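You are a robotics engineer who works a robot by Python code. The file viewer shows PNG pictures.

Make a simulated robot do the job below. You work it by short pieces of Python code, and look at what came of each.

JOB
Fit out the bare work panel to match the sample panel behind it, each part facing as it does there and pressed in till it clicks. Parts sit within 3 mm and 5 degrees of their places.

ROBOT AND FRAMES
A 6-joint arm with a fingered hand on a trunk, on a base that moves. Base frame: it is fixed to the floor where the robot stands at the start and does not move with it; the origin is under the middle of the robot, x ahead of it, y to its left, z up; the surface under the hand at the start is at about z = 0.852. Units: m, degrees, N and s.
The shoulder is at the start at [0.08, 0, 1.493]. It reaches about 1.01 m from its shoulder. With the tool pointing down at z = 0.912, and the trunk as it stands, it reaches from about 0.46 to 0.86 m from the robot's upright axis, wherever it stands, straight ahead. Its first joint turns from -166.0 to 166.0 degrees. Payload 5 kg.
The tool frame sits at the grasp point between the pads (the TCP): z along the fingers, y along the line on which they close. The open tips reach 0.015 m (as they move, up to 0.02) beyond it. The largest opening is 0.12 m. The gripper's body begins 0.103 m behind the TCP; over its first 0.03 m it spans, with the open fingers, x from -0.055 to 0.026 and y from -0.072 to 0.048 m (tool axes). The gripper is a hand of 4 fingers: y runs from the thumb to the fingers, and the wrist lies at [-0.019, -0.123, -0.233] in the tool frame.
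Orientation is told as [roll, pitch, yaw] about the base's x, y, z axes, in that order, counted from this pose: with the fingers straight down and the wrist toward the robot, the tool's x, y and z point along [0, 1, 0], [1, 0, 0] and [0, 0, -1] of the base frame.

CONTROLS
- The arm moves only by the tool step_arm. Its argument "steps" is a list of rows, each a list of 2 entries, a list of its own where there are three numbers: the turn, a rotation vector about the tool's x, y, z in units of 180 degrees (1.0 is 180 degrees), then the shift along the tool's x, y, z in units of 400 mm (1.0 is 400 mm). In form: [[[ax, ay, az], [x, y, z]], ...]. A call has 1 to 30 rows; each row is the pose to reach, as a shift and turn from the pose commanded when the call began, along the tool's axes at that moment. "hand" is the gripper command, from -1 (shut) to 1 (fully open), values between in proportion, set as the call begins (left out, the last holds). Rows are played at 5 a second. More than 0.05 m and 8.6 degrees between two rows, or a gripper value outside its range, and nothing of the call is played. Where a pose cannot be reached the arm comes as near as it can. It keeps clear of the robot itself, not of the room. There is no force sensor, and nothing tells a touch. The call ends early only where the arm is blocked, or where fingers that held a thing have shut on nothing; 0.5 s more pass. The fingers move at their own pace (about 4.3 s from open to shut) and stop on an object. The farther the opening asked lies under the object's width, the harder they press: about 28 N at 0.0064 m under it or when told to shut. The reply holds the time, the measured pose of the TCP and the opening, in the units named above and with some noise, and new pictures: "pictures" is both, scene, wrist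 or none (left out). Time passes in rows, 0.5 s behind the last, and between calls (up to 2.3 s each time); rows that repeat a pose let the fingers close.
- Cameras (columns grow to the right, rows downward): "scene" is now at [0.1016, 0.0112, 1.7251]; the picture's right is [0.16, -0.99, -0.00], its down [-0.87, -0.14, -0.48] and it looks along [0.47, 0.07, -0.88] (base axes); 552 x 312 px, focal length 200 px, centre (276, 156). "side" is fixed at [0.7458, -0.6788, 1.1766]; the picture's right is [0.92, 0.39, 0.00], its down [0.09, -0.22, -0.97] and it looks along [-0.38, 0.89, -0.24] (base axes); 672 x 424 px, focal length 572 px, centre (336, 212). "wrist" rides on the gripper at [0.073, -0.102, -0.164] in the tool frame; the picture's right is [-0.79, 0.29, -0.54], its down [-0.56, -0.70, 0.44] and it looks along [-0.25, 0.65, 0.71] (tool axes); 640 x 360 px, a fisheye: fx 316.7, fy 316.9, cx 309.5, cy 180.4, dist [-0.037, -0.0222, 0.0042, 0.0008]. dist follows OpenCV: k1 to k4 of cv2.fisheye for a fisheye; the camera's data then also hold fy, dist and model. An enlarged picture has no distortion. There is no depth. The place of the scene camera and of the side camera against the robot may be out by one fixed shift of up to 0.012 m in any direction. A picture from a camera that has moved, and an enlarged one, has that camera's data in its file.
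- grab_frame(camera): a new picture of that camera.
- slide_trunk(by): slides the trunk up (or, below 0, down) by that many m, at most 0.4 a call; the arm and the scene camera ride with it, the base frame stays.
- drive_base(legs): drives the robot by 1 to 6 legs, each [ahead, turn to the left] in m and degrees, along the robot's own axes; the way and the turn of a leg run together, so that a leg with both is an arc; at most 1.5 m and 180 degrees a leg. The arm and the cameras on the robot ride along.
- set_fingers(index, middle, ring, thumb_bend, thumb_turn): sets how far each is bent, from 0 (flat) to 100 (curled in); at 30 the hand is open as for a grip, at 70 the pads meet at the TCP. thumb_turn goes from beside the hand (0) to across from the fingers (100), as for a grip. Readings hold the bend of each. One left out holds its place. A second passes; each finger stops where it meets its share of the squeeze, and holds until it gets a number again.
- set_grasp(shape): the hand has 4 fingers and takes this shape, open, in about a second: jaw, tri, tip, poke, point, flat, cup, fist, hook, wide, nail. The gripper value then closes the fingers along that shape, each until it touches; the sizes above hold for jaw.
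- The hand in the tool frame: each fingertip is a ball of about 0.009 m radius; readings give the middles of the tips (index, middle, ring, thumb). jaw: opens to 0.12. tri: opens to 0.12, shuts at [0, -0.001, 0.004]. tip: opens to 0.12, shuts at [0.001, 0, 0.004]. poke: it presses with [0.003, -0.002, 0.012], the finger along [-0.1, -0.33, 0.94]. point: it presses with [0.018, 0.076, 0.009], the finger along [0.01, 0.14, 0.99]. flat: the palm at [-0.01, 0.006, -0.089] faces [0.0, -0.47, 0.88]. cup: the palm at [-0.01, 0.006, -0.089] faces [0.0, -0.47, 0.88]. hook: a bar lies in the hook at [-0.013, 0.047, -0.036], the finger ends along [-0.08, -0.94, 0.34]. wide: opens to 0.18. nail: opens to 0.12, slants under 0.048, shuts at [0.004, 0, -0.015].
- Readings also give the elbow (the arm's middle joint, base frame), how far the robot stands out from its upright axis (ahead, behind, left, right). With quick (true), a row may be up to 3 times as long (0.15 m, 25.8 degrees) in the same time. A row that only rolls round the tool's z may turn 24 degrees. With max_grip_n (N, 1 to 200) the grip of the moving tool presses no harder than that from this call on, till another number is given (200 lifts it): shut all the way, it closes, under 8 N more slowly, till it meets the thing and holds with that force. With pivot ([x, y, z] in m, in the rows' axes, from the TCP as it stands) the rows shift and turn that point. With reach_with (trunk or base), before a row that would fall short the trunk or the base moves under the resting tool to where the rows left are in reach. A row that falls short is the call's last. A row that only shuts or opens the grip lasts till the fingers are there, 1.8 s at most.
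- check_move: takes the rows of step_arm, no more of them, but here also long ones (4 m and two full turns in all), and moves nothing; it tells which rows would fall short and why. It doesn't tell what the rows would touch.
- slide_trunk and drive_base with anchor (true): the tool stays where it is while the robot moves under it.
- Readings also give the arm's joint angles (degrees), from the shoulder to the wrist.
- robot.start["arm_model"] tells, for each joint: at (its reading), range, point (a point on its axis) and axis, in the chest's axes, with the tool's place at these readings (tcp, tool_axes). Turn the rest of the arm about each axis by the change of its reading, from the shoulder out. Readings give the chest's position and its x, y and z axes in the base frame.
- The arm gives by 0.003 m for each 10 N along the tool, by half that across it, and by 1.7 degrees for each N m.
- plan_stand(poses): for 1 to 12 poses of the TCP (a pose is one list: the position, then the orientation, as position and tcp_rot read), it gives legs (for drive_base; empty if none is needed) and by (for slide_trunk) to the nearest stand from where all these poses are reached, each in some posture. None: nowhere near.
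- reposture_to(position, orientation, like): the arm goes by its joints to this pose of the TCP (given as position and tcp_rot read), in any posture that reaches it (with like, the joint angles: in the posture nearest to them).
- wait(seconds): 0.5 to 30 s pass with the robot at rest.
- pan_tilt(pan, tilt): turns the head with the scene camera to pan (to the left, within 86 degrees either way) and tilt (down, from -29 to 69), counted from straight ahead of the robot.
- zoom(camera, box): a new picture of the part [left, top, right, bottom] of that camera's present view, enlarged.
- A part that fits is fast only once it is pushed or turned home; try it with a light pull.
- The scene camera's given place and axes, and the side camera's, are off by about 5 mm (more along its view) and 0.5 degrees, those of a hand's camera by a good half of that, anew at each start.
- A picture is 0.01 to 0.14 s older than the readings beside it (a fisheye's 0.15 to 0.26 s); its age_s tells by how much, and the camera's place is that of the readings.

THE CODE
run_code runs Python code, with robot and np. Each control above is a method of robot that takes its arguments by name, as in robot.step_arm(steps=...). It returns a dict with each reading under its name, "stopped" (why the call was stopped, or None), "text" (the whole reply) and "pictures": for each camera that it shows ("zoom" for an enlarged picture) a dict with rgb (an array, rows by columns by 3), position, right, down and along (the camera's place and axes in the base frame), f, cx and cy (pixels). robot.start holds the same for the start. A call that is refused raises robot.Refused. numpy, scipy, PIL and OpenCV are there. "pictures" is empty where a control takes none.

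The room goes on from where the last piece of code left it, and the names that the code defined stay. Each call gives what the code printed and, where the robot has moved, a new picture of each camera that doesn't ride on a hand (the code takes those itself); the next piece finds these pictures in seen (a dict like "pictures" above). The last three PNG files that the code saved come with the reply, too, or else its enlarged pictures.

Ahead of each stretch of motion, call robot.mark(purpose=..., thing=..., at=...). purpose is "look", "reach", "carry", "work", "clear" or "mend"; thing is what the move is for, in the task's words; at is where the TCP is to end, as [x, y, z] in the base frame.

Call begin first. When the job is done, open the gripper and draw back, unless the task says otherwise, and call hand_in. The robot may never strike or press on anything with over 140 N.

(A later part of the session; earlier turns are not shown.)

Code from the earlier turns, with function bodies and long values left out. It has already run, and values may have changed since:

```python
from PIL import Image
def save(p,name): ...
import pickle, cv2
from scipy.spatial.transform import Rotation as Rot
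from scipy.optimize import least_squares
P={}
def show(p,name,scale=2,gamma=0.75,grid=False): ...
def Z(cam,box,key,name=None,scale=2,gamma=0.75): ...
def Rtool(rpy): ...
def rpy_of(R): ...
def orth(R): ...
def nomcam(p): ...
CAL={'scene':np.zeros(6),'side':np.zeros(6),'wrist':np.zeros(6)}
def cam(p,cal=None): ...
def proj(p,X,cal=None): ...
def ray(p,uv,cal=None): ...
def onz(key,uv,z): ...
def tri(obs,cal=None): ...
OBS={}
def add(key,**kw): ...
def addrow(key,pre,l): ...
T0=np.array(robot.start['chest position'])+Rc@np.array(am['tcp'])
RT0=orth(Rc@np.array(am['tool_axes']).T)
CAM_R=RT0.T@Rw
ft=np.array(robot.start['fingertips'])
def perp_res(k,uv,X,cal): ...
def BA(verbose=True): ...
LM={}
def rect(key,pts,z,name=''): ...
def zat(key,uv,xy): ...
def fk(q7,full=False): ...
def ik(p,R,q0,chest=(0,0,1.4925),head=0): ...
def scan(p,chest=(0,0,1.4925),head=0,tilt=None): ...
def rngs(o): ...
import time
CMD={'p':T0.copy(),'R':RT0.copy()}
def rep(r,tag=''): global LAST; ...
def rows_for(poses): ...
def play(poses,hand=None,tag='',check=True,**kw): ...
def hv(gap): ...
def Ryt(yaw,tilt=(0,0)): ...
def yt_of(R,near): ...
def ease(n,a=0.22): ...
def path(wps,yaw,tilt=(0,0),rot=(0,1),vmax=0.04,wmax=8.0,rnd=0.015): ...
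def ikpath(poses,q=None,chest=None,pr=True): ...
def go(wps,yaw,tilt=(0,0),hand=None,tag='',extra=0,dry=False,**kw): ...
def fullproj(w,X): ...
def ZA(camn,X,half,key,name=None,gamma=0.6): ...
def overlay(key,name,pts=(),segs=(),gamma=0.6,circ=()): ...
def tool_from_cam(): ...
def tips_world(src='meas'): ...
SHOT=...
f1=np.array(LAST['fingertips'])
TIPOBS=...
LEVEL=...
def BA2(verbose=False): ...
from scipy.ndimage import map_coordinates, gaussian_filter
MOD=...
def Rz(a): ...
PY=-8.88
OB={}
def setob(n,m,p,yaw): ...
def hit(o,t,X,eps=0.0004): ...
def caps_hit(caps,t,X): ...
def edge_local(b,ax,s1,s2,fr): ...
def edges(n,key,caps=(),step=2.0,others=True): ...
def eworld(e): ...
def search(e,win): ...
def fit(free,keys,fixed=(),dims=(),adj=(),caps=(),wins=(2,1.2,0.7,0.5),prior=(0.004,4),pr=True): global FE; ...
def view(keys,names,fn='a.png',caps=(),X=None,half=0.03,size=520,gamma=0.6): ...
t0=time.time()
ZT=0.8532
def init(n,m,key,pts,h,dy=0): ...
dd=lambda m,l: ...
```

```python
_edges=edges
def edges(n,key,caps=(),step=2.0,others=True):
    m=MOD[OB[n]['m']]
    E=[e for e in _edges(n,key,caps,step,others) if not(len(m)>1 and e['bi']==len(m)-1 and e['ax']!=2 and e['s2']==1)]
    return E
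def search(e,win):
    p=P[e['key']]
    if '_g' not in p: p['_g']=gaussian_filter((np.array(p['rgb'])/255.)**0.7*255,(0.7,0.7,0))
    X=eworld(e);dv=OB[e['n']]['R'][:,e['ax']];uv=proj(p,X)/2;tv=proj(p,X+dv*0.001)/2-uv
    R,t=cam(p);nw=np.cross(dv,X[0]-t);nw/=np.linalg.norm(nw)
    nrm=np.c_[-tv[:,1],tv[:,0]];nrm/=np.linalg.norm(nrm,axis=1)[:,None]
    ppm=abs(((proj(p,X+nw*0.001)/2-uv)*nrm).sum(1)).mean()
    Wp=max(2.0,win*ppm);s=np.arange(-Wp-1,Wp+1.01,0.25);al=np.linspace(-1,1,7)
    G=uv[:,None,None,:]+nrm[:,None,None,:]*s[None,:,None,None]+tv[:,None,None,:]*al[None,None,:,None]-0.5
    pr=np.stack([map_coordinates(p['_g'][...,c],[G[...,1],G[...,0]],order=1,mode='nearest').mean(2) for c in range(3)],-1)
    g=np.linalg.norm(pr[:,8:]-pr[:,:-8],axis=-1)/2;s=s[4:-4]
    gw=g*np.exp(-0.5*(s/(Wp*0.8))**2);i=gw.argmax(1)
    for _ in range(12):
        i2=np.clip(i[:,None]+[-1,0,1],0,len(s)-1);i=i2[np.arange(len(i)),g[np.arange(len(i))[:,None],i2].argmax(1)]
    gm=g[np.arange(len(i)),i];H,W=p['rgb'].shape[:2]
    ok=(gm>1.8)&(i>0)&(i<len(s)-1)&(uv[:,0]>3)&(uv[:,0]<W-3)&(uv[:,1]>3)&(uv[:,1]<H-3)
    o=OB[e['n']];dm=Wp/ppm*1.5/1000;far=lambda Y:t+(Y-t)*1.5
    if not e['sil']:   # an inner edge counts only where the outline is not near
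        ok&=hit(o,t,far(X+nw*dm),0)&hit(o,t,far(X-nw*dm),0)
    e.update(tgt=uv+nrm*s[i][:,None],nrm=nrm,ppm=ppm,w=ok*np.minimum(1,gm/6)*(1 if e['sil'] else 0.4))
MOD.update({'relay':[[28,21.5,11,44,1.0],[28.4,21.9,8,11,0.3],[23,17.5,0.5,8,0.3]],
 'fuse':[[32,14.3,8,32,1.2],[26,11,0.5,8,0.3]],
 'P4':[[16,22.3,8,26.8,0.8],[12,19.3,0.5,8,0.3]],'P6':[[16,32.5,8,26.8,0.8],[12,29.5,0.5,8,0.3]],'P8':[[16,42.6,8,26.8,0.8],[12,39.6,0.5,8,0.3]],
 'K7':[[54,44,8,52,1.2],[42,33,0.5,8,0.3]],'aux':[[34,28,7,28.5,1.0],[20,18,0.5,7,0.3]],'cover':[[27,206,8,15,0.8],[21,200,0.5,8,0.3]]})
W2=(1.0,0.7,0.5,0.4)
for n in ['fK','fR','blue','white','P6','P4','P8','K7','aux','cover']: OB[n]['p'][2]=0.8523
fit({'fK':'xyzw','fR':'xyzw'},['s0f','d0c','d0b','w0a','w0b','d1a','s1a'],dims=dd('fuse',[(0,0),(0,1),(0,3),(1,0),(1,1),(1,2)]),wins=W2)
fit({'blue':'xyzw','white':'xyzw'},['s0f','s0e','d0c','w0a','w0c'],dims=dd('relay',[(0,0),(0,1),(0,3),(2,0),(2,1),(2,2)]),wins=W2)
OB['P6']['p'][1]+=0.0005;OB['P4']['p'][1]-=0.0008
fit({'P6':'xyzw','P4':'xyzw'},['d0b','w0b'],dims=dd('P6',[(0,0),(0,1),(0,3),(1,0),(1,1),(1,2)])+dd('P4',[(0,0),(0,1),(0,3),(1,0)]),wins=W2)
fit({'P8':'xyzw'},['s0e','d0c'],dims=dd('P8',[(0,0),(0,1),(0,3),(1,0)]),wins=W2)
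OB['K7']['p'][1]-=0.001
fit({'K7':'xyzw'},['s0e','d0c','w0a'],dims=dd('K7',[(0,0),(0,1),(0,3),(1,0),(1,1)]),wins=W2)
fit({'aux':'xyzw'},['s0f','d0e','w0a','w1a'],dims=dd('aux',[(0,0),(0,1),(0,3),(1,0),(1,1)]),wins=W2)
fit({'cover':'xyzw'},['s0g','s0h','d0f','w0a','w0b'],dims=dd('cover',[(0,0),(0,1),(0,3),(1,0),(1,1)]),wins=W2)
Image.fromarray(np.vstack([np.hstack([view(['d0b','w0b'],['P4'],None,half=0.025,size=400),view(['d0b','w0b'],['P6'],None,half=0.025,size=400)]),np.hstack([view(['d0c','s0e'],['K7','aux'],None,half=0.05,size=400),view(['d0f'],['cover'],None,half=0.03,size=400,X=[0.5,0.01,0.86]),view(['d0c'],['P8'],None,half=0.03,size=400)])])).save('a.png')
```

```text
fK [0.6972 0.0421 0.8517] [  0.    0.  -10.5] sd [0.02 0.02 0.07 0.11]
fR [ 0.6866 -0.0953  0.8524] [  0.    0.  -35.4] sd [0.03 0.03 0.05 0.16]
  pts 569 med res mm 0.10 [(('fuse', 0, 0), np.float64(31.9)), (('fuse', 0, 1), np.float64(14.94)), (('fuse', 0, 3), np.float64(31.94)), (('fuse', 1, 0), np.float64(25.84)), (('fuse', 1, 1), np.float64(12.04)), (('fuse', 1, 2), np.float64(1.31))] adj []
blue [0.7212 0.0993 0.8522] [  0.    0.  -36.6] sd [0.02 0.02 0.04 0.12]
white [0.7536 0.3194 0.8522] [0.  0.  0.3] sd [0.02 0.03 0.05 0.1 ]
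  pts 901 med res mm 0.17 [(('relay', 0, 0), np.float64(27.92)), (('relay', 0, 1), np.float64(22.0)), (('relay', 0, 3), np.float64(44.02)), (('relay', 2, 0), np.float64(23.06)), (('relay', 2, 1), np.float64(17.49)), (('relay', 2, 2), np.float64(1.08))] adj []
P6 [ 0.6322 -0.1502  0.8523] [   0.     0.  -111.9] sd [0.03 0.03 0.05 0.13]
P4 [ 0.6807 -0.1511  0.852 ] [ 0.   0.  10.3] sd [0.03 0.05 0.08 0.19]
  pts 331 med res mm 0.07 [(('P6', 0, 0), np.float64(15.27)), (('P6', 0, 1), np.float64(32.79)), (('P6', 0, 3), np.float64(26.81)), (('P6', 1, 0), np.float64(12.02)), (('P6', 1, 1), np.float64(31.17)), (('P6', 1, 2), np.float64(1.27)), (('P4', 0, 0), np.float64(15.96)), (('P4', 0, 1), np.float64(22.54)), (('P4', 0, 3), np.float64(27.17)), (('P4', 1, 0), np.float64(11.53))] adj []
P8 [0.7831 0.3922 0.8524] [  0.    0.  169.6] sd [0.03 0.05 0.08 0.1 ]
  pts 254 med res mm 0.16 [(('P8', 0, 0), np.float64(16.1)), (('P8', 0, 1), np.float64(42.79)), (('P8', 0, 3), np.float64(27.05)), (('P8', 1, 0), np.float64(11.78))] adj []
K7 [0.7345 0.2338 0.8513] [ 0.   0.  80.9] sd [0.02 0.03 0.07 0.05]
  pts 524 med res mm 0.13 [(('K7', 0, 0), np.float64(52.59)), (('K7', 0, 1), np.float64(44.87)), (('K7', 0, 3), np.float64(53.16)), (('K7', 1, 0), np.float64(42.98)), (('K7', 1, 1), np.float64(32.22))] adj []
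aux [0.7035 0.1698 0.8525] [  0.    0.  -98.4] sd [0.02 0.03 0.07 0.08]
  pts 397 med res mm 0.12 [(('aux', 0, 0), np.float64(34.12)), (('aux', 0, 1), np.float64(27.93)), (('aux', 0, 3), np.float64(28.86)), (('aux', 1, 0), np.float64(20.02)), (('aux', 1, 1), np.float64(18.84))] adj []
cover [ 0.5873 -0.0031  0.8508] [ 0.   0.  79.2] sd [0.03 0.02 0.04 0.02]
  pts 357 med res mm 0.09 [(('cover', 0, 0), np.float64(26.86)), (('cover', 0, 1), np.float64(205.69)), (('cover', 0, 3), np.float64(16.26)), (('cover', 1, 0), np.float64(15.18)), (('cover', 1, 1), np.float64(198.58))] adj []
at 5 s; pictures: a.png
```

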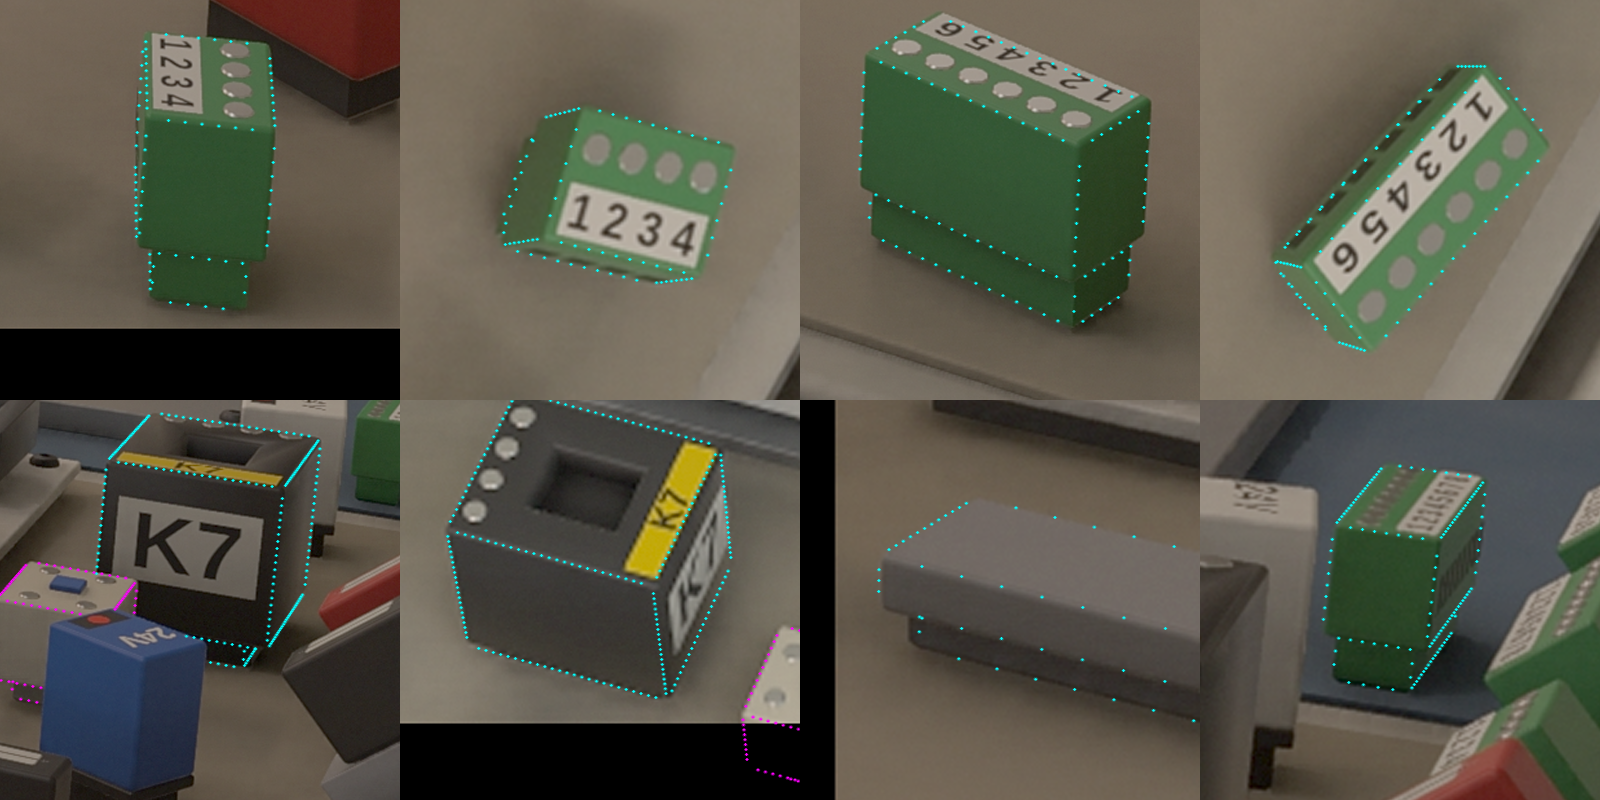

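```python
MOD['P6']=[[16,32.6,8,27,0.8],[12,29.6,1,8,0.3]];MOD['P4']=[[16,22.5,8,27,0.8],[12,19.5,1,8,0.3]];MOD['P8']=[[16,42.8,8,27,0.8],[12,39.8,1,8,0.3]]
MOD['cover']=[[26.9,205.8,8,15,0.8],[21,200,1,8,0.3]];MOD['fuse']=[[32,15,8,32,1.2],[26,11.5,1,8,0.3]];MOD['relay']=[[28,22,11,44,1.0],[28.6,22.6,8,11,0.3],[23,17.5,1,8,0.3]]
OB['cover']['p'][2]=0.852;OB['P6']['p'][:2]+=[0.0002,0.0004]
fit({'P6':'xyzw','P4':'xyzw'},['d0b','w0b'],wins=W2[1:]);fit({'cover':'xyzw'},['s0g','s0h','d0f','w0a','w0b'],wins=W2[1:])
for n in('orange','yellow'): OB[n]['p'][2]=0.8522
fit({'orange':'xyw','yellow':'xyw'},['d0a'])
import copy;OB0=copy.deepcopy(OB)
def intool(key,uv,xt,shot):
    t,d=ray(P[key],uv);S=SHOT[shot];tl=S['R'].T@(t-S['p']);dl=S['R'].T@d;return ((tl+dl*(xt-tl[0])/dl[0])*1000).round(1)
S=SHOT[1]
print('index DIP',(S['R'].T@(tri([('s1a',(338,305)),('w1a',(1162,1055))])-S['p'])*1000).round(1))
print('thumb IP',(S['R'].T@(tri([('s1a',(722,343)),('w1c',(437,997))])-S['p'])*1000).round(1))
print('thumb MP',(S['R'].T@(tri([('s1a',(790,240)),('w1c',(765,990))])-S['p'])*1000).round(1))
print('index PIP',intool('s1a',(296,209),0.02,1))
print('middle DIP',intool('d1a',(1013,165),-0.023,1),intool('w1c',(893,118),-0.002,1))
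print('open: middle DIP',intool('d1h',(1099,512),-0.023,0),'PIP',intool('d1h',(1117,277),-0.023,0),'index DIP',intool('d1h',(997,499),0.0,0),'PIP',intool('d1h',(957,312),0.0,0),'thumb IP',intool('d1h',(212,444),-0.01,0),'MP',intool('d1h',(303,204),-0.012,0))
ZA('scene',CMD['p']+[0,0,0.08],0.2,'s1b','a.png')
```

```text
P6 [ 0.6322 -0.1497  0.8523] [   0.     0.  -111.8] sd [0.02 0.03 0.03 0.16]
P4 [ 0.6807 -0.1511  0.8522] [ 0.   0.  10.3] sd [0.03 0.04 0.06 0.17]
  pts 288 med res mm 0.07 [] adj []
cover [ 0.5873 -0.0032  0.8518] [ 0.   0.  79.2] sd [0.03 0.02 0.03 0.02]
  pts 324 med res mm 0.10 [] adj []
orange [0.4166 0.0379 0.8522] [  0.    0.  177.9] sd [0.04 0.07 0.32]
yellow [ 0.4047 -0.1024  0.8522] [  0.    0.  134.2] sd [0.06 0.08 0.15]
  pts 318 med res mm 0.10 [] adj []
index DIP [ 21.8  34.6 -13.5]
thumb IP [ 12.4 -38.6 -22.7]
thumb MP [ 14.9 -48.4 -61. ]
index PIP [ 20.   44.4 -37.6]
middle DIP [-23.   34.2 -11.2] [ -2.   41.7 -10.7]
open: middle DIP [-23.   77.  -14.8] PIP [-23.   75.5 -49.7] index DIP [  0.   63.6 -16. ] PIP [  0.   54.6 -45.2] thumb IP [-10.  -61.  -23.5] MP [-12.  -47.9 -63. ]
at 5 s; pictures: a.png
```

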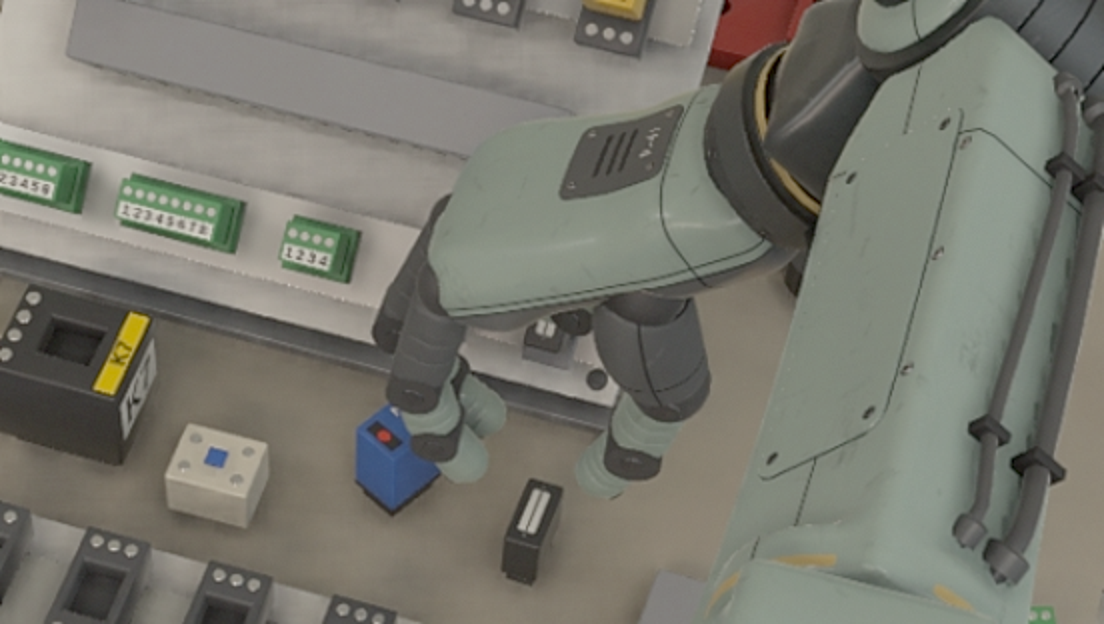

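```python
def hand_spheres(gap,dense=5):
    g=gap*500+8.5;u=(g-25.3)/44.2;L=lambda a,b:a+(b-a)*u
    ch=[[((11.7,g,5),8.7),((11.7,g+L(9.3,-4.6),L(-13.5,-16)),10.8),((11,L(44.4,54.6),L(-37.6,-45)),12),((11,25,-90),14)],
        [((-12.3,g,4.5),8.7),((-12.3,g+L(16.2,7.3),L(-10.7,-14.8)),10.8),((-12,L(57,75.5),L(-42,-49.7)),12),((-12,35,-100),14)],
        [((0,-g,3),10),((0,-g+L(-13.3,8.9),-22.7),12),((0,-48,-62),16),((0,-35,-110),24)],
        [((-33.6,-7,-66),9),((-33.6,-10,-38),11),((-33.6,24,-37),12),((-34,28,-95),13)],
        [((-15,0,-125),42),((-19,-60,-165),45),((-19,-123,-233),58)],[((73,-102,-164),22),((20,-90,-175),12)]]
    S=[]
    for c in ch:
        for (a,ra),(b,rb) in zip(c[:-1],c[1:]):
            for s in np.linspace(0,1,dense): S.append(np.r_[np.array(a)*(1-s)+np.array(b)*s,ra*(1-s)+rb*s])
    return np.array(S)/1000
def caps_now(gap=None,grow=0.0015):
    S=hand_spheres(LAST['finger_gap'] if gap is None else gap,8)[:-8];p,R=np.array(LAST['position']),Rtool(LAST['tcp_rot'])
    return [(p+R@s[:3],s[3]+grow) for s in S[:-16]]
sFRs=tri([('s0f',(935,240)),('d0c',(980,822))]);print('sample FR screw',sFRs)
sFLs=onz('s0e',(654,133),sFRs[2]);print(sFLs)
a=tri([('d0s',(1302,404)),('w0c',(989,1083))]);print('sample yellow led',a)
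v=sFLs-sFRs;sy=np.degrees(np.arctan2(v[1],v[0]))-90
ledw=OB['R4']['p']+Rz(PY)@[-0.0085,0,0.0365];l0=Rz(PY).T@(ledw-LM['sFR']);l1=Rz(sy).T@(a-sFRs)
tl=np.degrees(np.arctan2(l1[2],l1[0])-np.arctan2(l0[2],l0[0]));print(sy,tl,l0,l1)
RS=Rz(sy)@Rot.from_euler('y',-tl,degrees=True).as_matrix()@Rz(PY).T
DEST={'blue':'R1','orange':'R2','white':'R3','yellow':'R4','fR':'F1','fK':'F2','P4':'H4','P6':'H6','P8':'H8','K7':'KS','cover':'D'}
MOD['plate']=[[195,300,-12,-3,0]];MOD['splate']=[[240,300,-40,-3,0]];MOD['link']=[[100,26,0,24,0]];MOD['cap']=[[28,28,0,14,0]];MOD['table']=[[900,3000,-30,0,0]];MOD['arm']=[[190,260,0,12,0]];MOD['post']=[[36,36,0,110,0]];MOD['board']=[[100,420,0,230,0]]
ENV={'plate':dict(m='plate',p=LM['sFR']+Rz(PY)@[0.091,0.143,0],R=Rz(PY))}
ENV['s_plate']=dict(m='splate',p=sFRs+RS@Rz(PY)@[0.113,0.143,0],R=RS@Rz(PY))
for n,s in DEST.items():
    ENV['s_'+n]=dict(m=OB[n]['m'],p=sFRs+RS@(OB[s]['p']-[0,0,0.008]-LM['sFR']),R=RS@Rz(PY));ENV['s_'+s]=dict(m=OB[s]['m'],p=sFRs+RS@(OB[s]['p']-LM['sFR']),R=RS@Rz(PY))
ENV['s_aux']=dict(m='aux',p=sFRs+RS@(OB['KS']['p']+[0,0,0.038]-LM['sFR']),R=RS@Rz(PY))
zl=zat('d0a',(731,682),onz('d0f',(230,850),0.853)) if 0 else 0.877
h1,h2=onz('d0a',(731,682),zl),onz('d0f',(197,648),zl);print('link',h1,h2)
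ENV['link']=dict(m='link',p=np.r_[((h1+h2)/2)[:2],0.853],R=Rz(np.degrees(np.arctan2(*(h2-h1)[[1,0]]))));MOD['link'][0][0]=np.linalg.norm(h2-h1)*1000+28
ENV['cap']=dict(m='cap',p=onz('s0e',(457,78),0.866)-[0,0,0.013],R=np.eye(3));print('cap',ENV['cap']['p'])
ENV['table']=dict(m='table',p=np.array([0.82,0,0.853]),R=Rz(PY))
c=onz('s0e',(112,352),0.862);ENV['arm']=dict(m='arm',p=np.r_[(c+Rz(PY)@[-0.095,0.13,0])[:2],0.853],R=Rz(PY))
ENV['post']=dict(m='post',p=onz('d0s',(547,352),0.872)-[0,0,0.019],R=np.eye(3));print('post',ENV['post']['p'])
c=onz('w0c',(525,857),0.853);print('board corner',c);ENV['board']=dict(m='board',p=c+Rz(PY)@[0.05,0.21,0],R=Rz(PY))
def sdist(o,S):
    X=(S[:,:3]-o['p'])@o['R'];best=np.full(len(S),9.)
    for b in MOD[o['m']]:
        q=np.abs(X-[0,0,(b[2]+b[3])/2000])-np.array([b[0],b[1],b[3]-b[2]])/2000
        best=np.minimum(best,np.linalg.norm(np.maximum(q,0),axis=1)+np.minimum(q.max(1),0)-S[:,3])
    return best.min()
def clear(poses,gap,skip=(),held=None,pr=True):
    S0=hand_spheres(gap);res={}
    if held is not None: S0=np.r_[S0,held]
    for p,R in poses:
        S=np.c_[np.array(p)+S0[:,:3]@R.T,S0[:,3]]
        for n,o in list(OB.items())+list(ENV.items()):
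            if n not in skip: res[n]=min(res.get(n,9),sdist(o,S))
    out=[(n,round(float(d*1000),1)) for n,d in sorted(res.items(),key=lambda a:a[1])[:5]]
    if pr: print('clearance mm',out)
    return out
clear([((0.6972,0.0421,0.8815),Ryt(79.5))],0.024)
clear([((0.7212,0.0993,0.886),Ryt(53.4))],0.034)
view(['d0s','w0c'],['K7'],None)
OB.update({k:ENV[k] for k in('s_fK','s_P8','s_cover','s_aux')});view(['d0s','w0c'],['s_cover','s_fK','s_P8','s_aux'],'a.png',half=0.14,size=640)
for k in('s_fK','s_P8','s_cover','s_aux'): OB.pop(k)
```

```text
sample FR screw [0.77476431 0.02614142 0.87446953]
[0.81669769 0.29495612 0.87446953]
sample yellow led [0.84981609 0.04262039 1.00996396]
-8.866318753146786 40.150112481960285 [0.14260826 0.02838222 0.05759249] [0.07161506 0.02784975 0.13549443]
link [ 0.45812356 -0.10694679  0.877     ] [ 0.55418186 -0.11404249  0.877     ]
cap [0.83260059 0.34688344 0.853     ]
post [0.69176108 0.64844598 0.853     ]
board corner [0.90726703 0.40837455 0.853     ]
clearance mm [('blue', -4.2), ('fK', 3.0), ('s_fK', 11.3), ('table', 14.8), ('cover', 22.1)]
clearance mm [('s_fR', -3.0), ('blue', 4.5), ('s_P4', 7.7), ('s_fK', 12.8), ('fK', 16.2)]
at 5 s; pictures: a.png
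```

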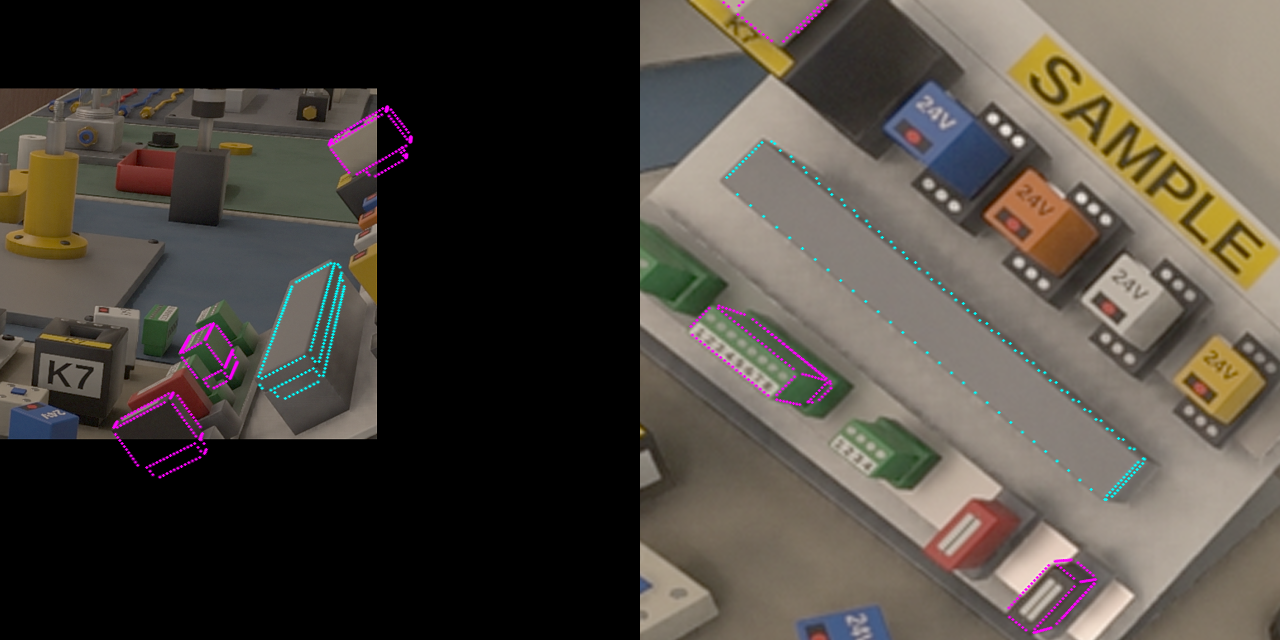

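```python
G=np.array([-0.0003,0.0003,0.004])
def top(n): return MOD[OB[n]['m']][0][3]/1000
def yawof(n): return Rot.from_matrix(OB[n]['R']).as_euler('xyz',degrees=True)[2]
def gpose(n,th,tilt,depth,o=None):
    o=o or OB[n];R=Ryt(th,tilt);return o['p']+[0,0,top(n)-depth]-R@G,R
def seat(n):
    if n=='aux': return dict(m='aux',p=OB['K7']['p']+[0,0,top('K7')-0.007],R=Rz(PY))
    return dict(m=OB[n]['m'],p=OB[DEST[n]]['p']-[0,0,0.008],R=Rz(PY))
th=yawof('blue')+90;tl=(0,-10)
pg,Rg=gpose('blue',th,tl,0.011);print(pg)
wp=[pg+[0,0,0.032],pg]
ps=go(wp,th,tl,vmax=0.012,wmax=6,rnd=0.004,dry=True);c=clear(ps,0.032)
pp,Rp=gpose('blue',PY+90,tl,0.011,seat('blue'));clear([(pp,Rp)],0.032);print(ik(pp,Rp,LAST['joint angles']))
if c[0][1]>2:
    robot.mark(purpose='reach',thing='blue relay',at=pg.tolist())
    go(wp,th,tl,vmax=0.012,wmax=6,rnd=0.004,tag='at blue')
NS=[2]
def snap(X,half=0.045):
    k=NS[0];NS[0]+=1
    ZA('side',X,max(half*1.5,0.065),'d%d'%k);ZA('scene',X,0.11,'s%d'%k);ZA('wrist',X,half,'w%d'%k)
    return ['d%d'%k,'s%d'%k,'w%d'%k]
K=snap(OB['blue']['p']+[0,0,0.025]);view(K,['blue'],caps=caps_now(),X=OB['blue']['p']+[0,0,0.025],half=0.045)
```

```text
[0.72019697 0.09964042 0.88908726]
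10 rows; margins [27, 29, 33, 37, 41, 45, 47, 49, 50, 51] q end [ -1.  25.   0.  68.  26. -64. -60.]
every row is in reach
fingertips at the last pose, as now bent (base frame): [[0.727, 0.126, 0.883], [0.745, 0.112, 0.888], [0.732, 0.081, 0.959], [0.705, 0.079, 0.887]]
clearance mm [('blue', 3.8), ('s_fR', 8.0), ('s_P4', 14.0), ('aux', 16.4), ('fK', 19.0)]
clearance mm [('R1', 15.9), ('KS', 18.5), ('R2', 18.8), ('plate', 37.5), ('D', 38.0)]
(array([-14.51319595,  22.93033165,   0.        ,  76.12219887,  30.79947889, -76.24861567, -71.28297486]), np.float64(38.75138433431465), np.float64(2.725560902009771e-13))
at blue t 7.3 stopped None | cmd [0.7202 0.0996 0.8891] [-10.    0.   53.4] | meas-cmd mm [ 0.3  0.1 -0.7] fk-cmd [-0.4 -0.5 -0.4] [-10.0, 0.2, 53.4] gap 0.0338
   q [-1.4, 25.3, 0.0, 68.0, 25.5, -64.6, -60.6] chest [0.0005, -0.0002, 1.4925] bend [59.0, 59.0, 95.0, 59.0, 100.0] tips [[11.7, 25.2, 5.0], [-12.3, 25.3, 4.5], [-33.6, -7.0, -65.9], [0.4, -25.2, 2.9]]
at 7 s; pictures: scene, side, a.png
```

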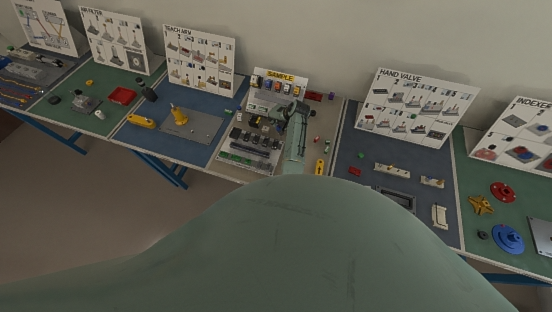

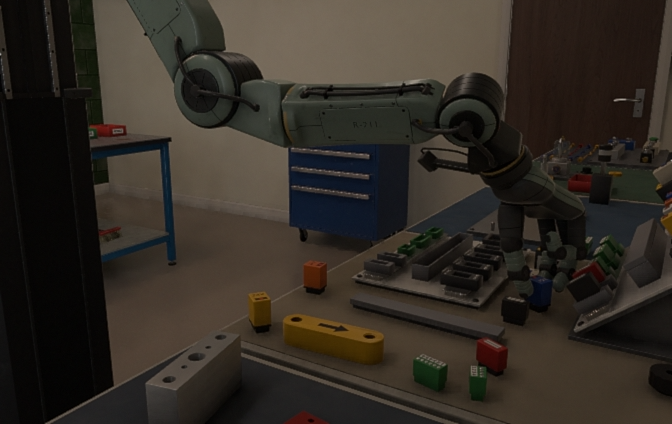

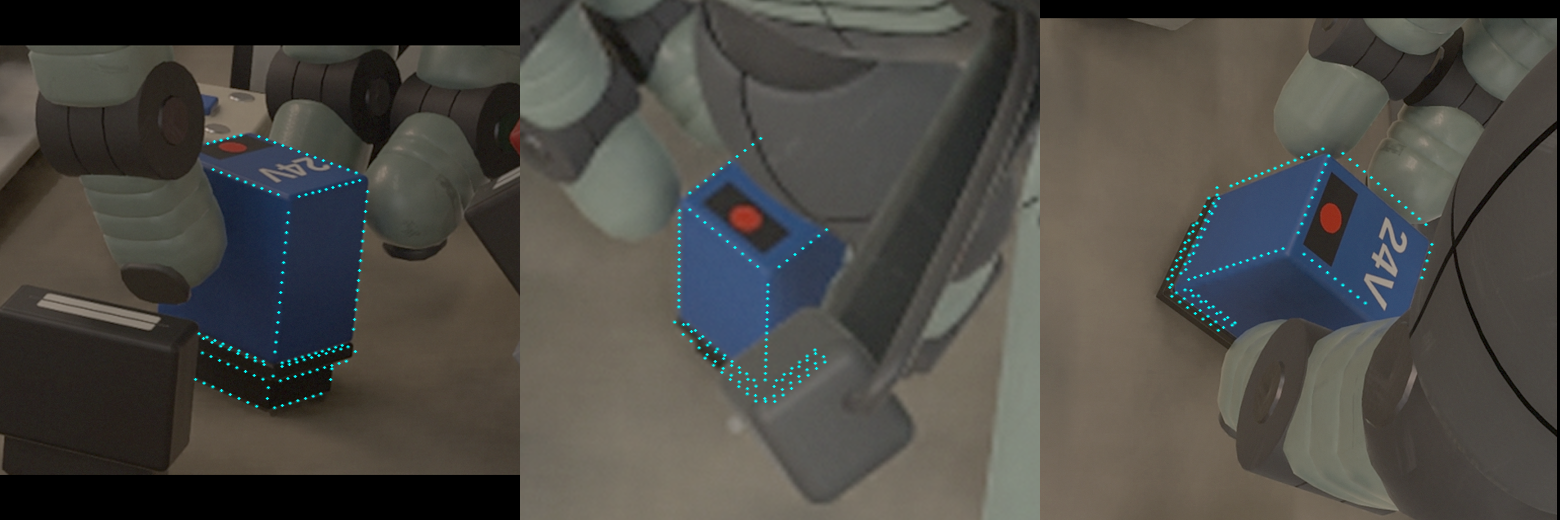

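```python
def hand_from(key):
    """tool pose from a wrist picture whose camera place was fitted"""
    q={a:b for a,b in P[key].items() if a!='adj'};R0_,t0_=cam(q);R1,t1=cam(P[key])
    Rn,tn=nomcam(P[key]);Rt=Rn@CAM_R.T;pt=tn-Rt@np.array([0.0739,-0.1016,-0.1632])
    D=R1@R0_.T;return t1+D@(pt-t0_),D@Rt
ZA('wrist',(0.64,0.17,0.886),0.08,'wx')
fit({},[K[2],'wx'],fixed=['blue','R4','R3','R2','aux'],adj=[[K[2],'wx']],caps=caps_now())
p_,R_=hand_from('wx');print((p_-CMD['p'])*1000,rpy_of(R_),P['wx']['age_s'])
overlay(K[0],'a.png',circ=[(X,0.009) for X in tips_world('cmd')])
```

```text
pts 658 med res mm 0.10 [] adj [ 0.4 -1.6 -0.2  1.5 -1.1  2.1]
[ 1.08658508 -0.42219378  0.65434624] [-9.90809996  0.27423279 53.51238779] 0.186
at 7 s; pictures: a.png
```

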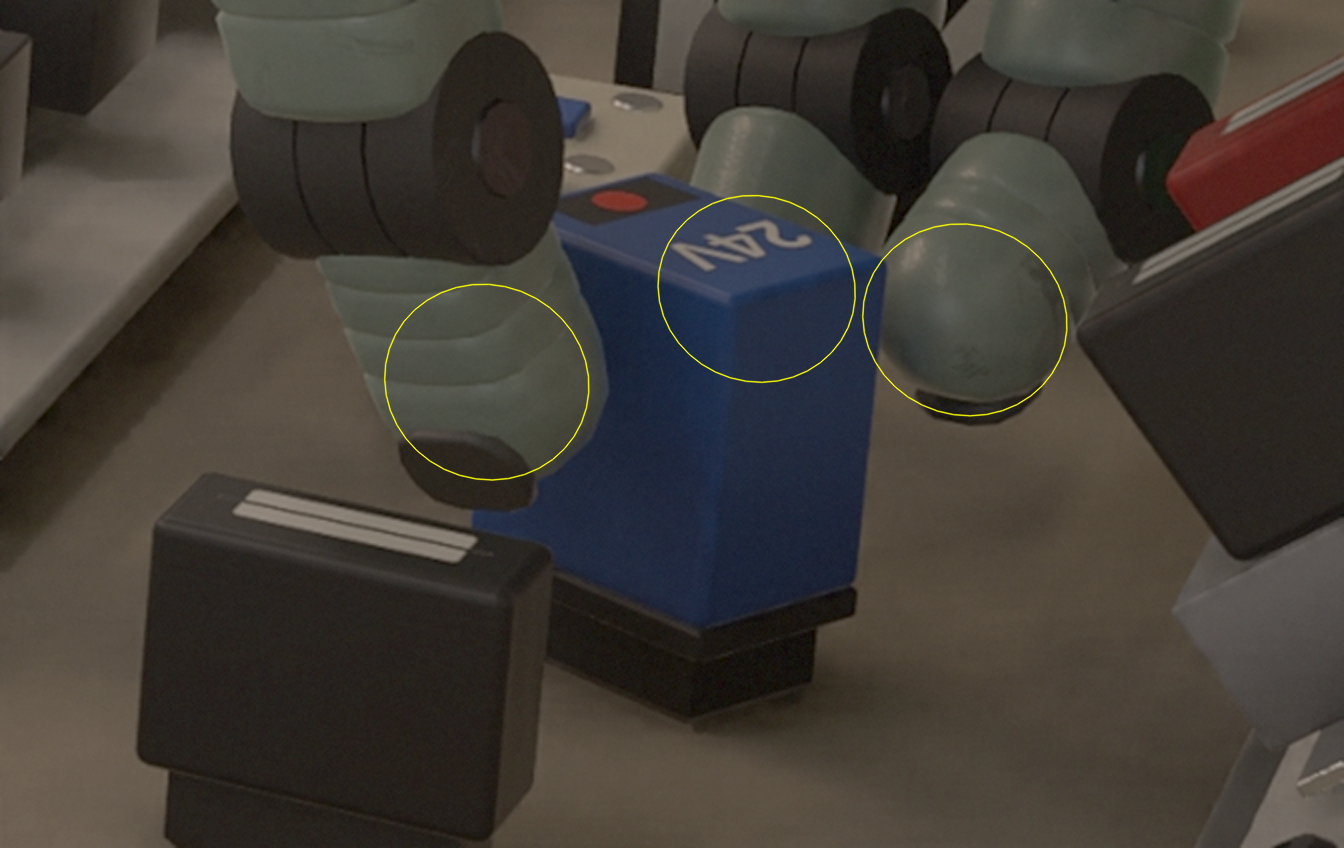

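```python
pn=CMD['p']+[-0.0006,0.0003,0]
play([(pn,CMD['R'])]*2,hand=-1,tag='grip blue')
K=snap(OB['blue']['p']+[0,0,0.025]);ZA('wrist',(0.64,0.17,0.886),0.08,'wx')
fit({'blue':'xyzabw'},[K[0],K[2],'wx'],fixed=['R4','R3','R2','aux'],adj=[[K[2],'wx']],caps=caps_now())
p_,R_=hand_from('wx');print((p_-CMD['p'])*1000,rpy_of(R_))
view(K,['blue'],caps=caps_now(),X=OB['blue']['p']+[0,0,0.025],half=0.045)
```

```text
grip blue t 9.2 stopped None | cmd [0.7196 0.0999 0.8891] [-10.    0.   53.4] | meas-cmd mm [ 0.8 -0.7 -0.3] fk-cmd [-0.2  0.4  0. ] [-10.0, 0.2, 53.4] gap 0.018
   q [-1.5, 25.2, 0.0, 68.2, 25.5, -64.6, -60.5] chest [0.0005, -0.0001, 1.4925] bend [65.0, 65.0, 100.0, 63.0, 100.0] tips [[12.0, 16.5, 5.1], [-11.1, 17.8, 4.1], [-32.9, -7.2, -74.3], [-0.1, -17.7, 2.1]]
blue [0.7209 0.0969 0.8529] [ -3.6  -0.7 -34.4] sd [0.09 0.11 0.05 0.17 0.19 0.28]
  pts 750 med res mm 0.16 [] adj [-21.2  29.2 -15.8  -4.6  -4.2  -4.7]
[-4.4143295  -1.77699961  5.78702341] [-12.06580222   0.31818515  52.68156088]
at 9 s; pictures: scene, side, a.png
```

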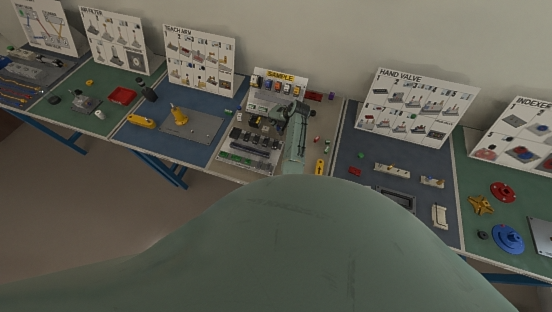

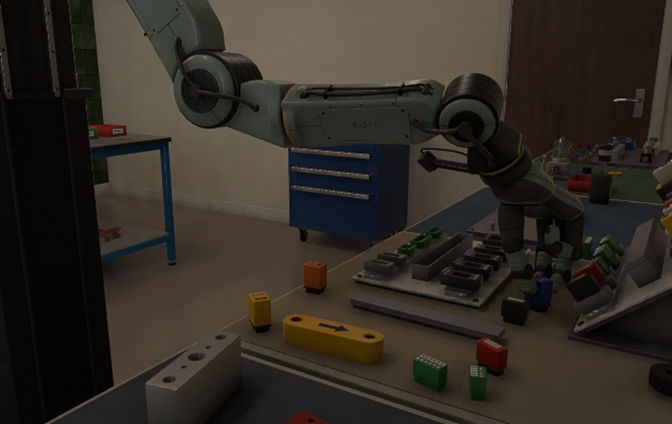

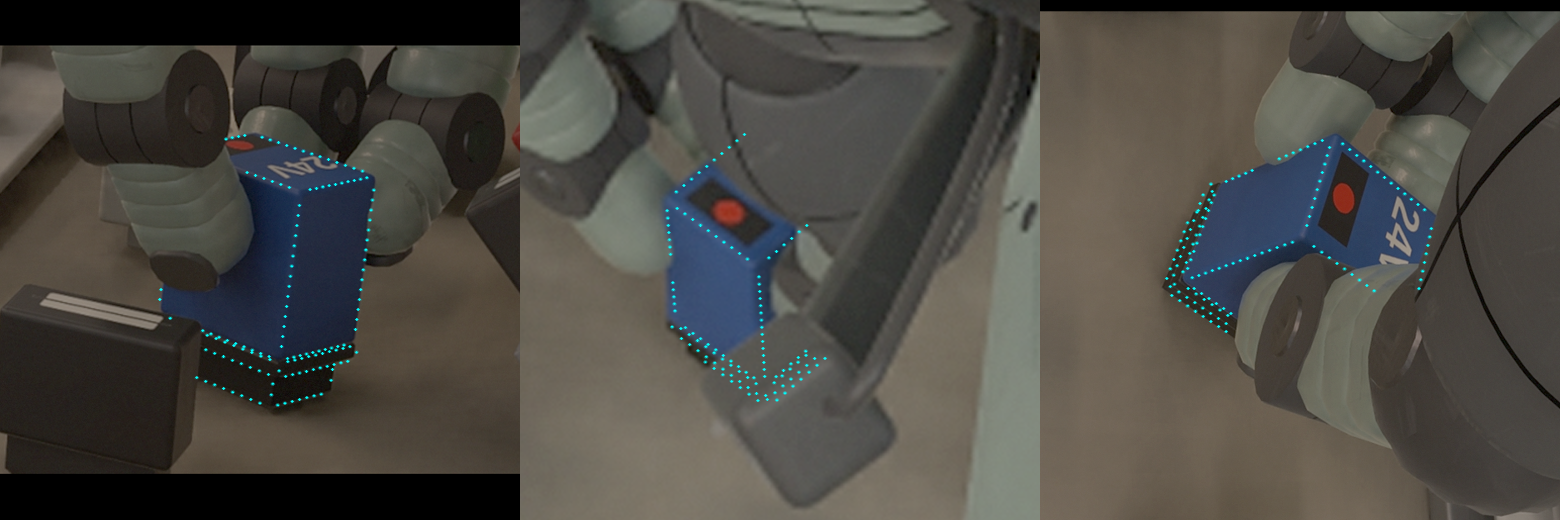

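```python
P['wx'].pop('adj');P[K[2]].pop('adj')
a=view(['wx'],['R4','R3','R2','aux'],None,half=0.08,size=640)
fit({},['wx'],fixed=['R4','R3','R2','R1','aux'],adj=[['wx']],caps=caps_now(),wins=(3,2,1.2,0.7,0.5))
b=view(['wx'],['R4','R3','R2','aux'],None,half=0.08,size=640)
Image.fromarray(np.hstack([a,b])).save('a.png')
p_,R_=hand_from('wx');print((p_-CMD['p'])*1000,rpy_of(R_))
print(CMD['R'].T@(P['wx']['position']-CMD['p']))
```

```text
pts 535 med res mm 0.10 [] adj [ 0.3 -0.5 -0.2  1.5  1.3  2.3]
[ 0.72452169 -0.34241567 -0.22180602] [-9.9288015   0.2288556  53.49327292]
[ 0.07514716 -0.1021647  -0.16466352]
at 9 s; pictures: a.png
```

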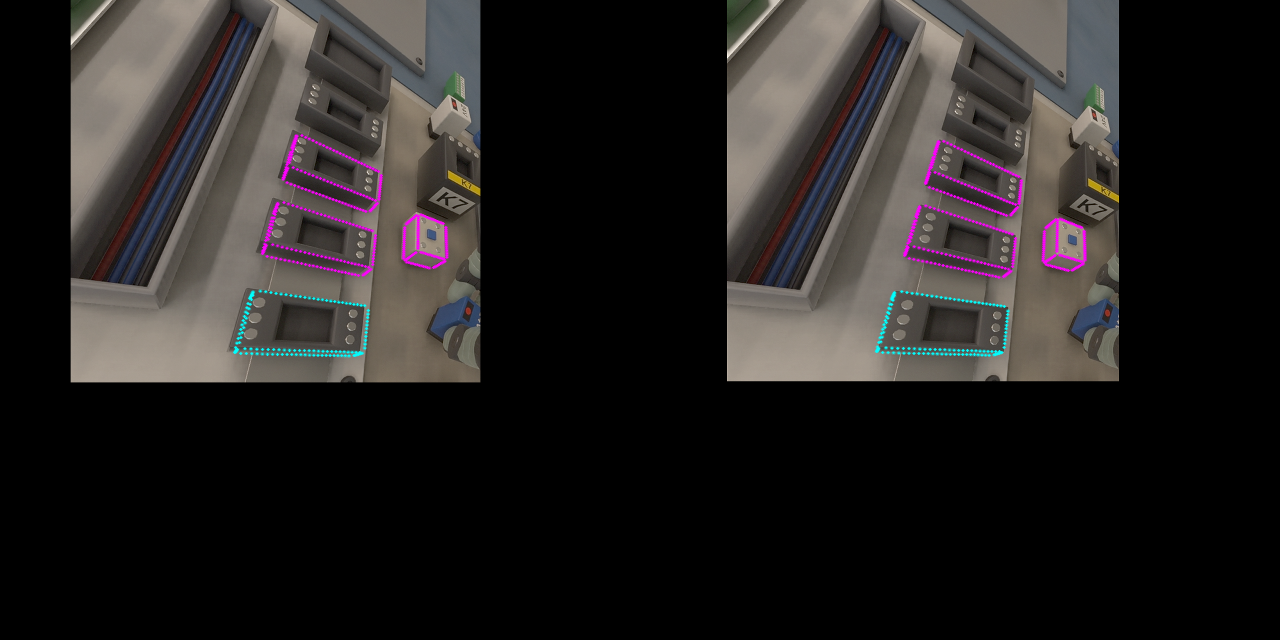

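```python
CAM_T2=np.array([0.0739,-0.1016,-0.1632])
HOFF=np.array([0.0007,-0.0003,0.0])
def look(n,ref,fixed=None,half=0.045,use=(0,2),wins=(2.5,1.5,1.0,0.7,0.5),dz=0,free='xyzabw',others=(),vh=0.04,fn='a.png',refhalf=0.07):
    X=OB[n]['p']+OB[n]['R']@[0,0,top(n)/2]
    K=snap(X,half);kx='x'+K[2];ZA('wrist',ref,refhalf,kx)
    for k in(K[2],kx):
        Rn,_=nomcam(P[k]);P[k]['position']=CMD['p']+HOFF+[0,0,dz]+Rn@CAM_R.T@CAM_T2
    cp=caps_now();fixed=fixed or [m for m in OB if m!=n and np.linalg.norm(OB[m]['p']-ref)<0.13]
    fit({},[K[2],kx],fixed=fixed,adj=[[K[2],kx]],caps=cp,wins=(2.5,1.5,0.8,0.5))
    global HAND,LK;HAND=hand_from(kx);LK=K;print('  hand-cmd mm',((HAND[0]-CMD['p'])*1000).round(2),'rot',np.degrees(Rot.from_matrix(HAND[1]@CMD['R'].T).as_rotvec()).round(2))
    if free: fit({n:free},[K[i] for i in use],caps=cp,wins=wins)
    view(K,[n]+list(others),fn,caps=cp,X=OB[n]['p']+OB[n]['R']@[0,0,top(n)*0.4],half=vh)
    relerr(n);return K
def relerr(n):
    s=seat(n);e=Rz(PY).T@(OB[n]['p']-s['p'])*1000
    if np.linalg.norm(e)<60: print('  foot - seat (panel axes) mm',e.round(2),'deg',Rot.from_matrix(Rz(PY).T@OB[n]['R']).as_euler('xyz',degrees=True).round(1))
REL={}
def hold(n): REL[n]=(CMD['R'].T@(OB[n]['p']-CMD['p']),CMD['R'].T@OB[n]['R'])
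def follow(n): OB[n]['p']=CMD['p']+CMD['R']@REL[n][0];OB[n]['R']=CMD['R']@REL[n][1]
def place_pose(n,h,near):
    s=seat(n);R=s['R']@REL[n][1].T;p=s['p']+[0,0,h]-R@REL[n][0];y,t=yt_of(R,near);return p,y,tuple(t)
look('blue',(0.64,0.15,0.886))
```

```text
pts 586 med res mm 0.08 [] adj [ 0.2 -0.5 -0.2  0.   0.2  0.1]
  hand-cmd mm [ 0.73 -0.38 -0.18] rot [-0.15  0.2   0.13]
blue [0.721  0.0986 0.8528] [ -1.8   0.5 -34.9] sd [0.06 0.07 0.04 0.15 0.15 0.24]
  pts 230 med res mm 0.12 [] adj []
at 9 s; pictures: a.png
```

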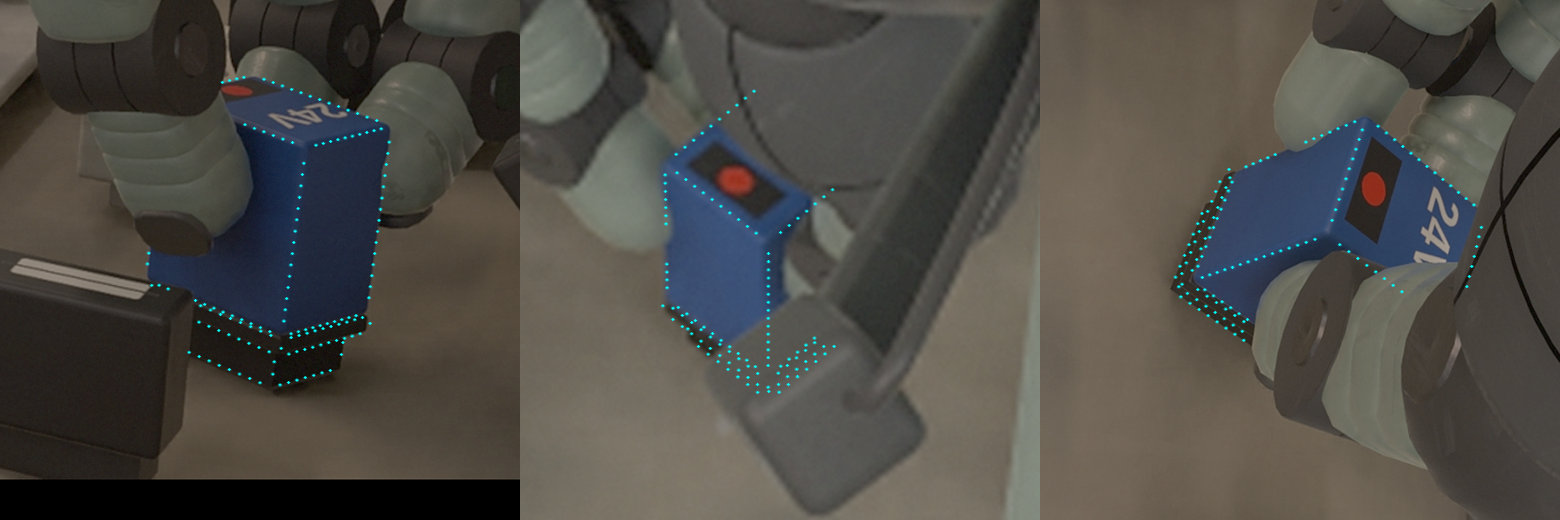

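```python
def heldsph(n):
    S=[]
    for b in MOD[OB[n]['m']]:
        for sx in np.linspace(-1,1,max(2,int(b[0]/8))):
            for sy in np.linspace(-1,1,max(2,int(b[1]/8))):
                S.append(np.r_[REL[n][0]+REL[n][1]@np.array([sx*b[0]/2,sy*b[1]/2,b[2]])/1000,0])
    return np.array(S)
NAME={'blue':'blue relay','orange':'orange relay','white':'white relay','yellow':'yellow relay','fK':'black fuse','fR':'red fuse','P4':'4-pole green plug','P6':'6-pole green plug','P8':'8-pole green plug','K7':'contactor K7','aux':'auxiliary block','cover':'duct cover'}
def carry(n,near,zfoot=0.915,h=0.012,dry=False,mid=(),minc=2,**kw):
    p,y,t=place_pose(n,h,near);zc=CMD['p'][2]+zfoot-OB[n]['p'][2]
    wp=[np.r_[CMD['p'][:2],zc]]+list(mid)+[np.r_[p[:2],max(zc,p[2]+0.012)],p]
    a=dict(rot=(1,2+len(mid)),vmax=0.025,wmax=8,rnd=0.008);a.update(kw)
    ps=go(wp,y,t,dry=True,**a);c=clear(ps[1:],LAST['finger_gap'],skip=[n,'table'],held=heldsph(n));print(p.round(4),round(y,1),np.round(t,1))
    if dry or c[0][1]<minc: print('NOT MOVED');return
    robot.mark(purpose='carry',thing=NAME[n],at=(p-[0,0,h]).tolist())
    go(wp,y,t,tag='carry '+n,**a);follow(n);return True
hold('blue')
if carry('blue',81): look('blue',(0.62,0.24,0.886),others=['R1'])
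```

```text
13 rows; margins [50, 47, 43, 41, 40, 39, 38, 37, 37, 36, 36, 38, 39] q end [-14.  22.   0.  80.  31. -76. -69.]
every row is in reach
fingertips at the last pose, as now bent (base frame): [[0.63, 0.271, 0.921], [0.652, 0.268, 0.926], [0.654, 0.24, 1.006], [0.634, 0.235, 0.925]]
clearance mm [('R1', 5.0), ('s_fR', 14.2), ('s_P4', 26.4), ('R2', 28.5), ('plate', 29.2)]
[0.6375 0.2522 0.9267] 79.2 [ -1.8 -10.5]
carry blue t 12.2 stopped None | cmd [0.6375 0.2522 0.9267] [-10.5  -1.8  79.4] | meas-cmd mm [0.3 0.8 1.9] fk-cmd [0.2 0.4 1.9] [-10.6, -1.8, 79.4] gap 0.0171
   q [-14.2, 21.6, 0.0, 79.7, 31.5, -76.3, -69.4] chest [0.0002, -0.0003, 1.4926] bend [65.0, 65.0, 100.0, 63.0, 100.0] tips [[12.0, 16.5, 5.1], [-10.8, 16.7, 4.2], [-33.1, -5.2, -77.9], [-0.5, -17.8, 2.9]]
  pts 622 med res mm 0.07 [] adj [-0.4 -2.2 -1.9  3.5 -2.1 -2.2]
  hand-cmd mm [0.88 0.46 4.28] rot [-0.1  -0.02  0.08]
blue [0.6402 0.2554 0.8893] [ 6.8  2.2 -9.3] sd [0.1  0.08 0.06 0.21 0.24 0.28]
  pts 126 med res mm 0.13 [] adj []
  foot - seat (panel axes) mm [-0.1   2.75 10.85] deg [ 6.8  2.2 -0.4]
at 12 s; pictures: scene, side, a.png
```

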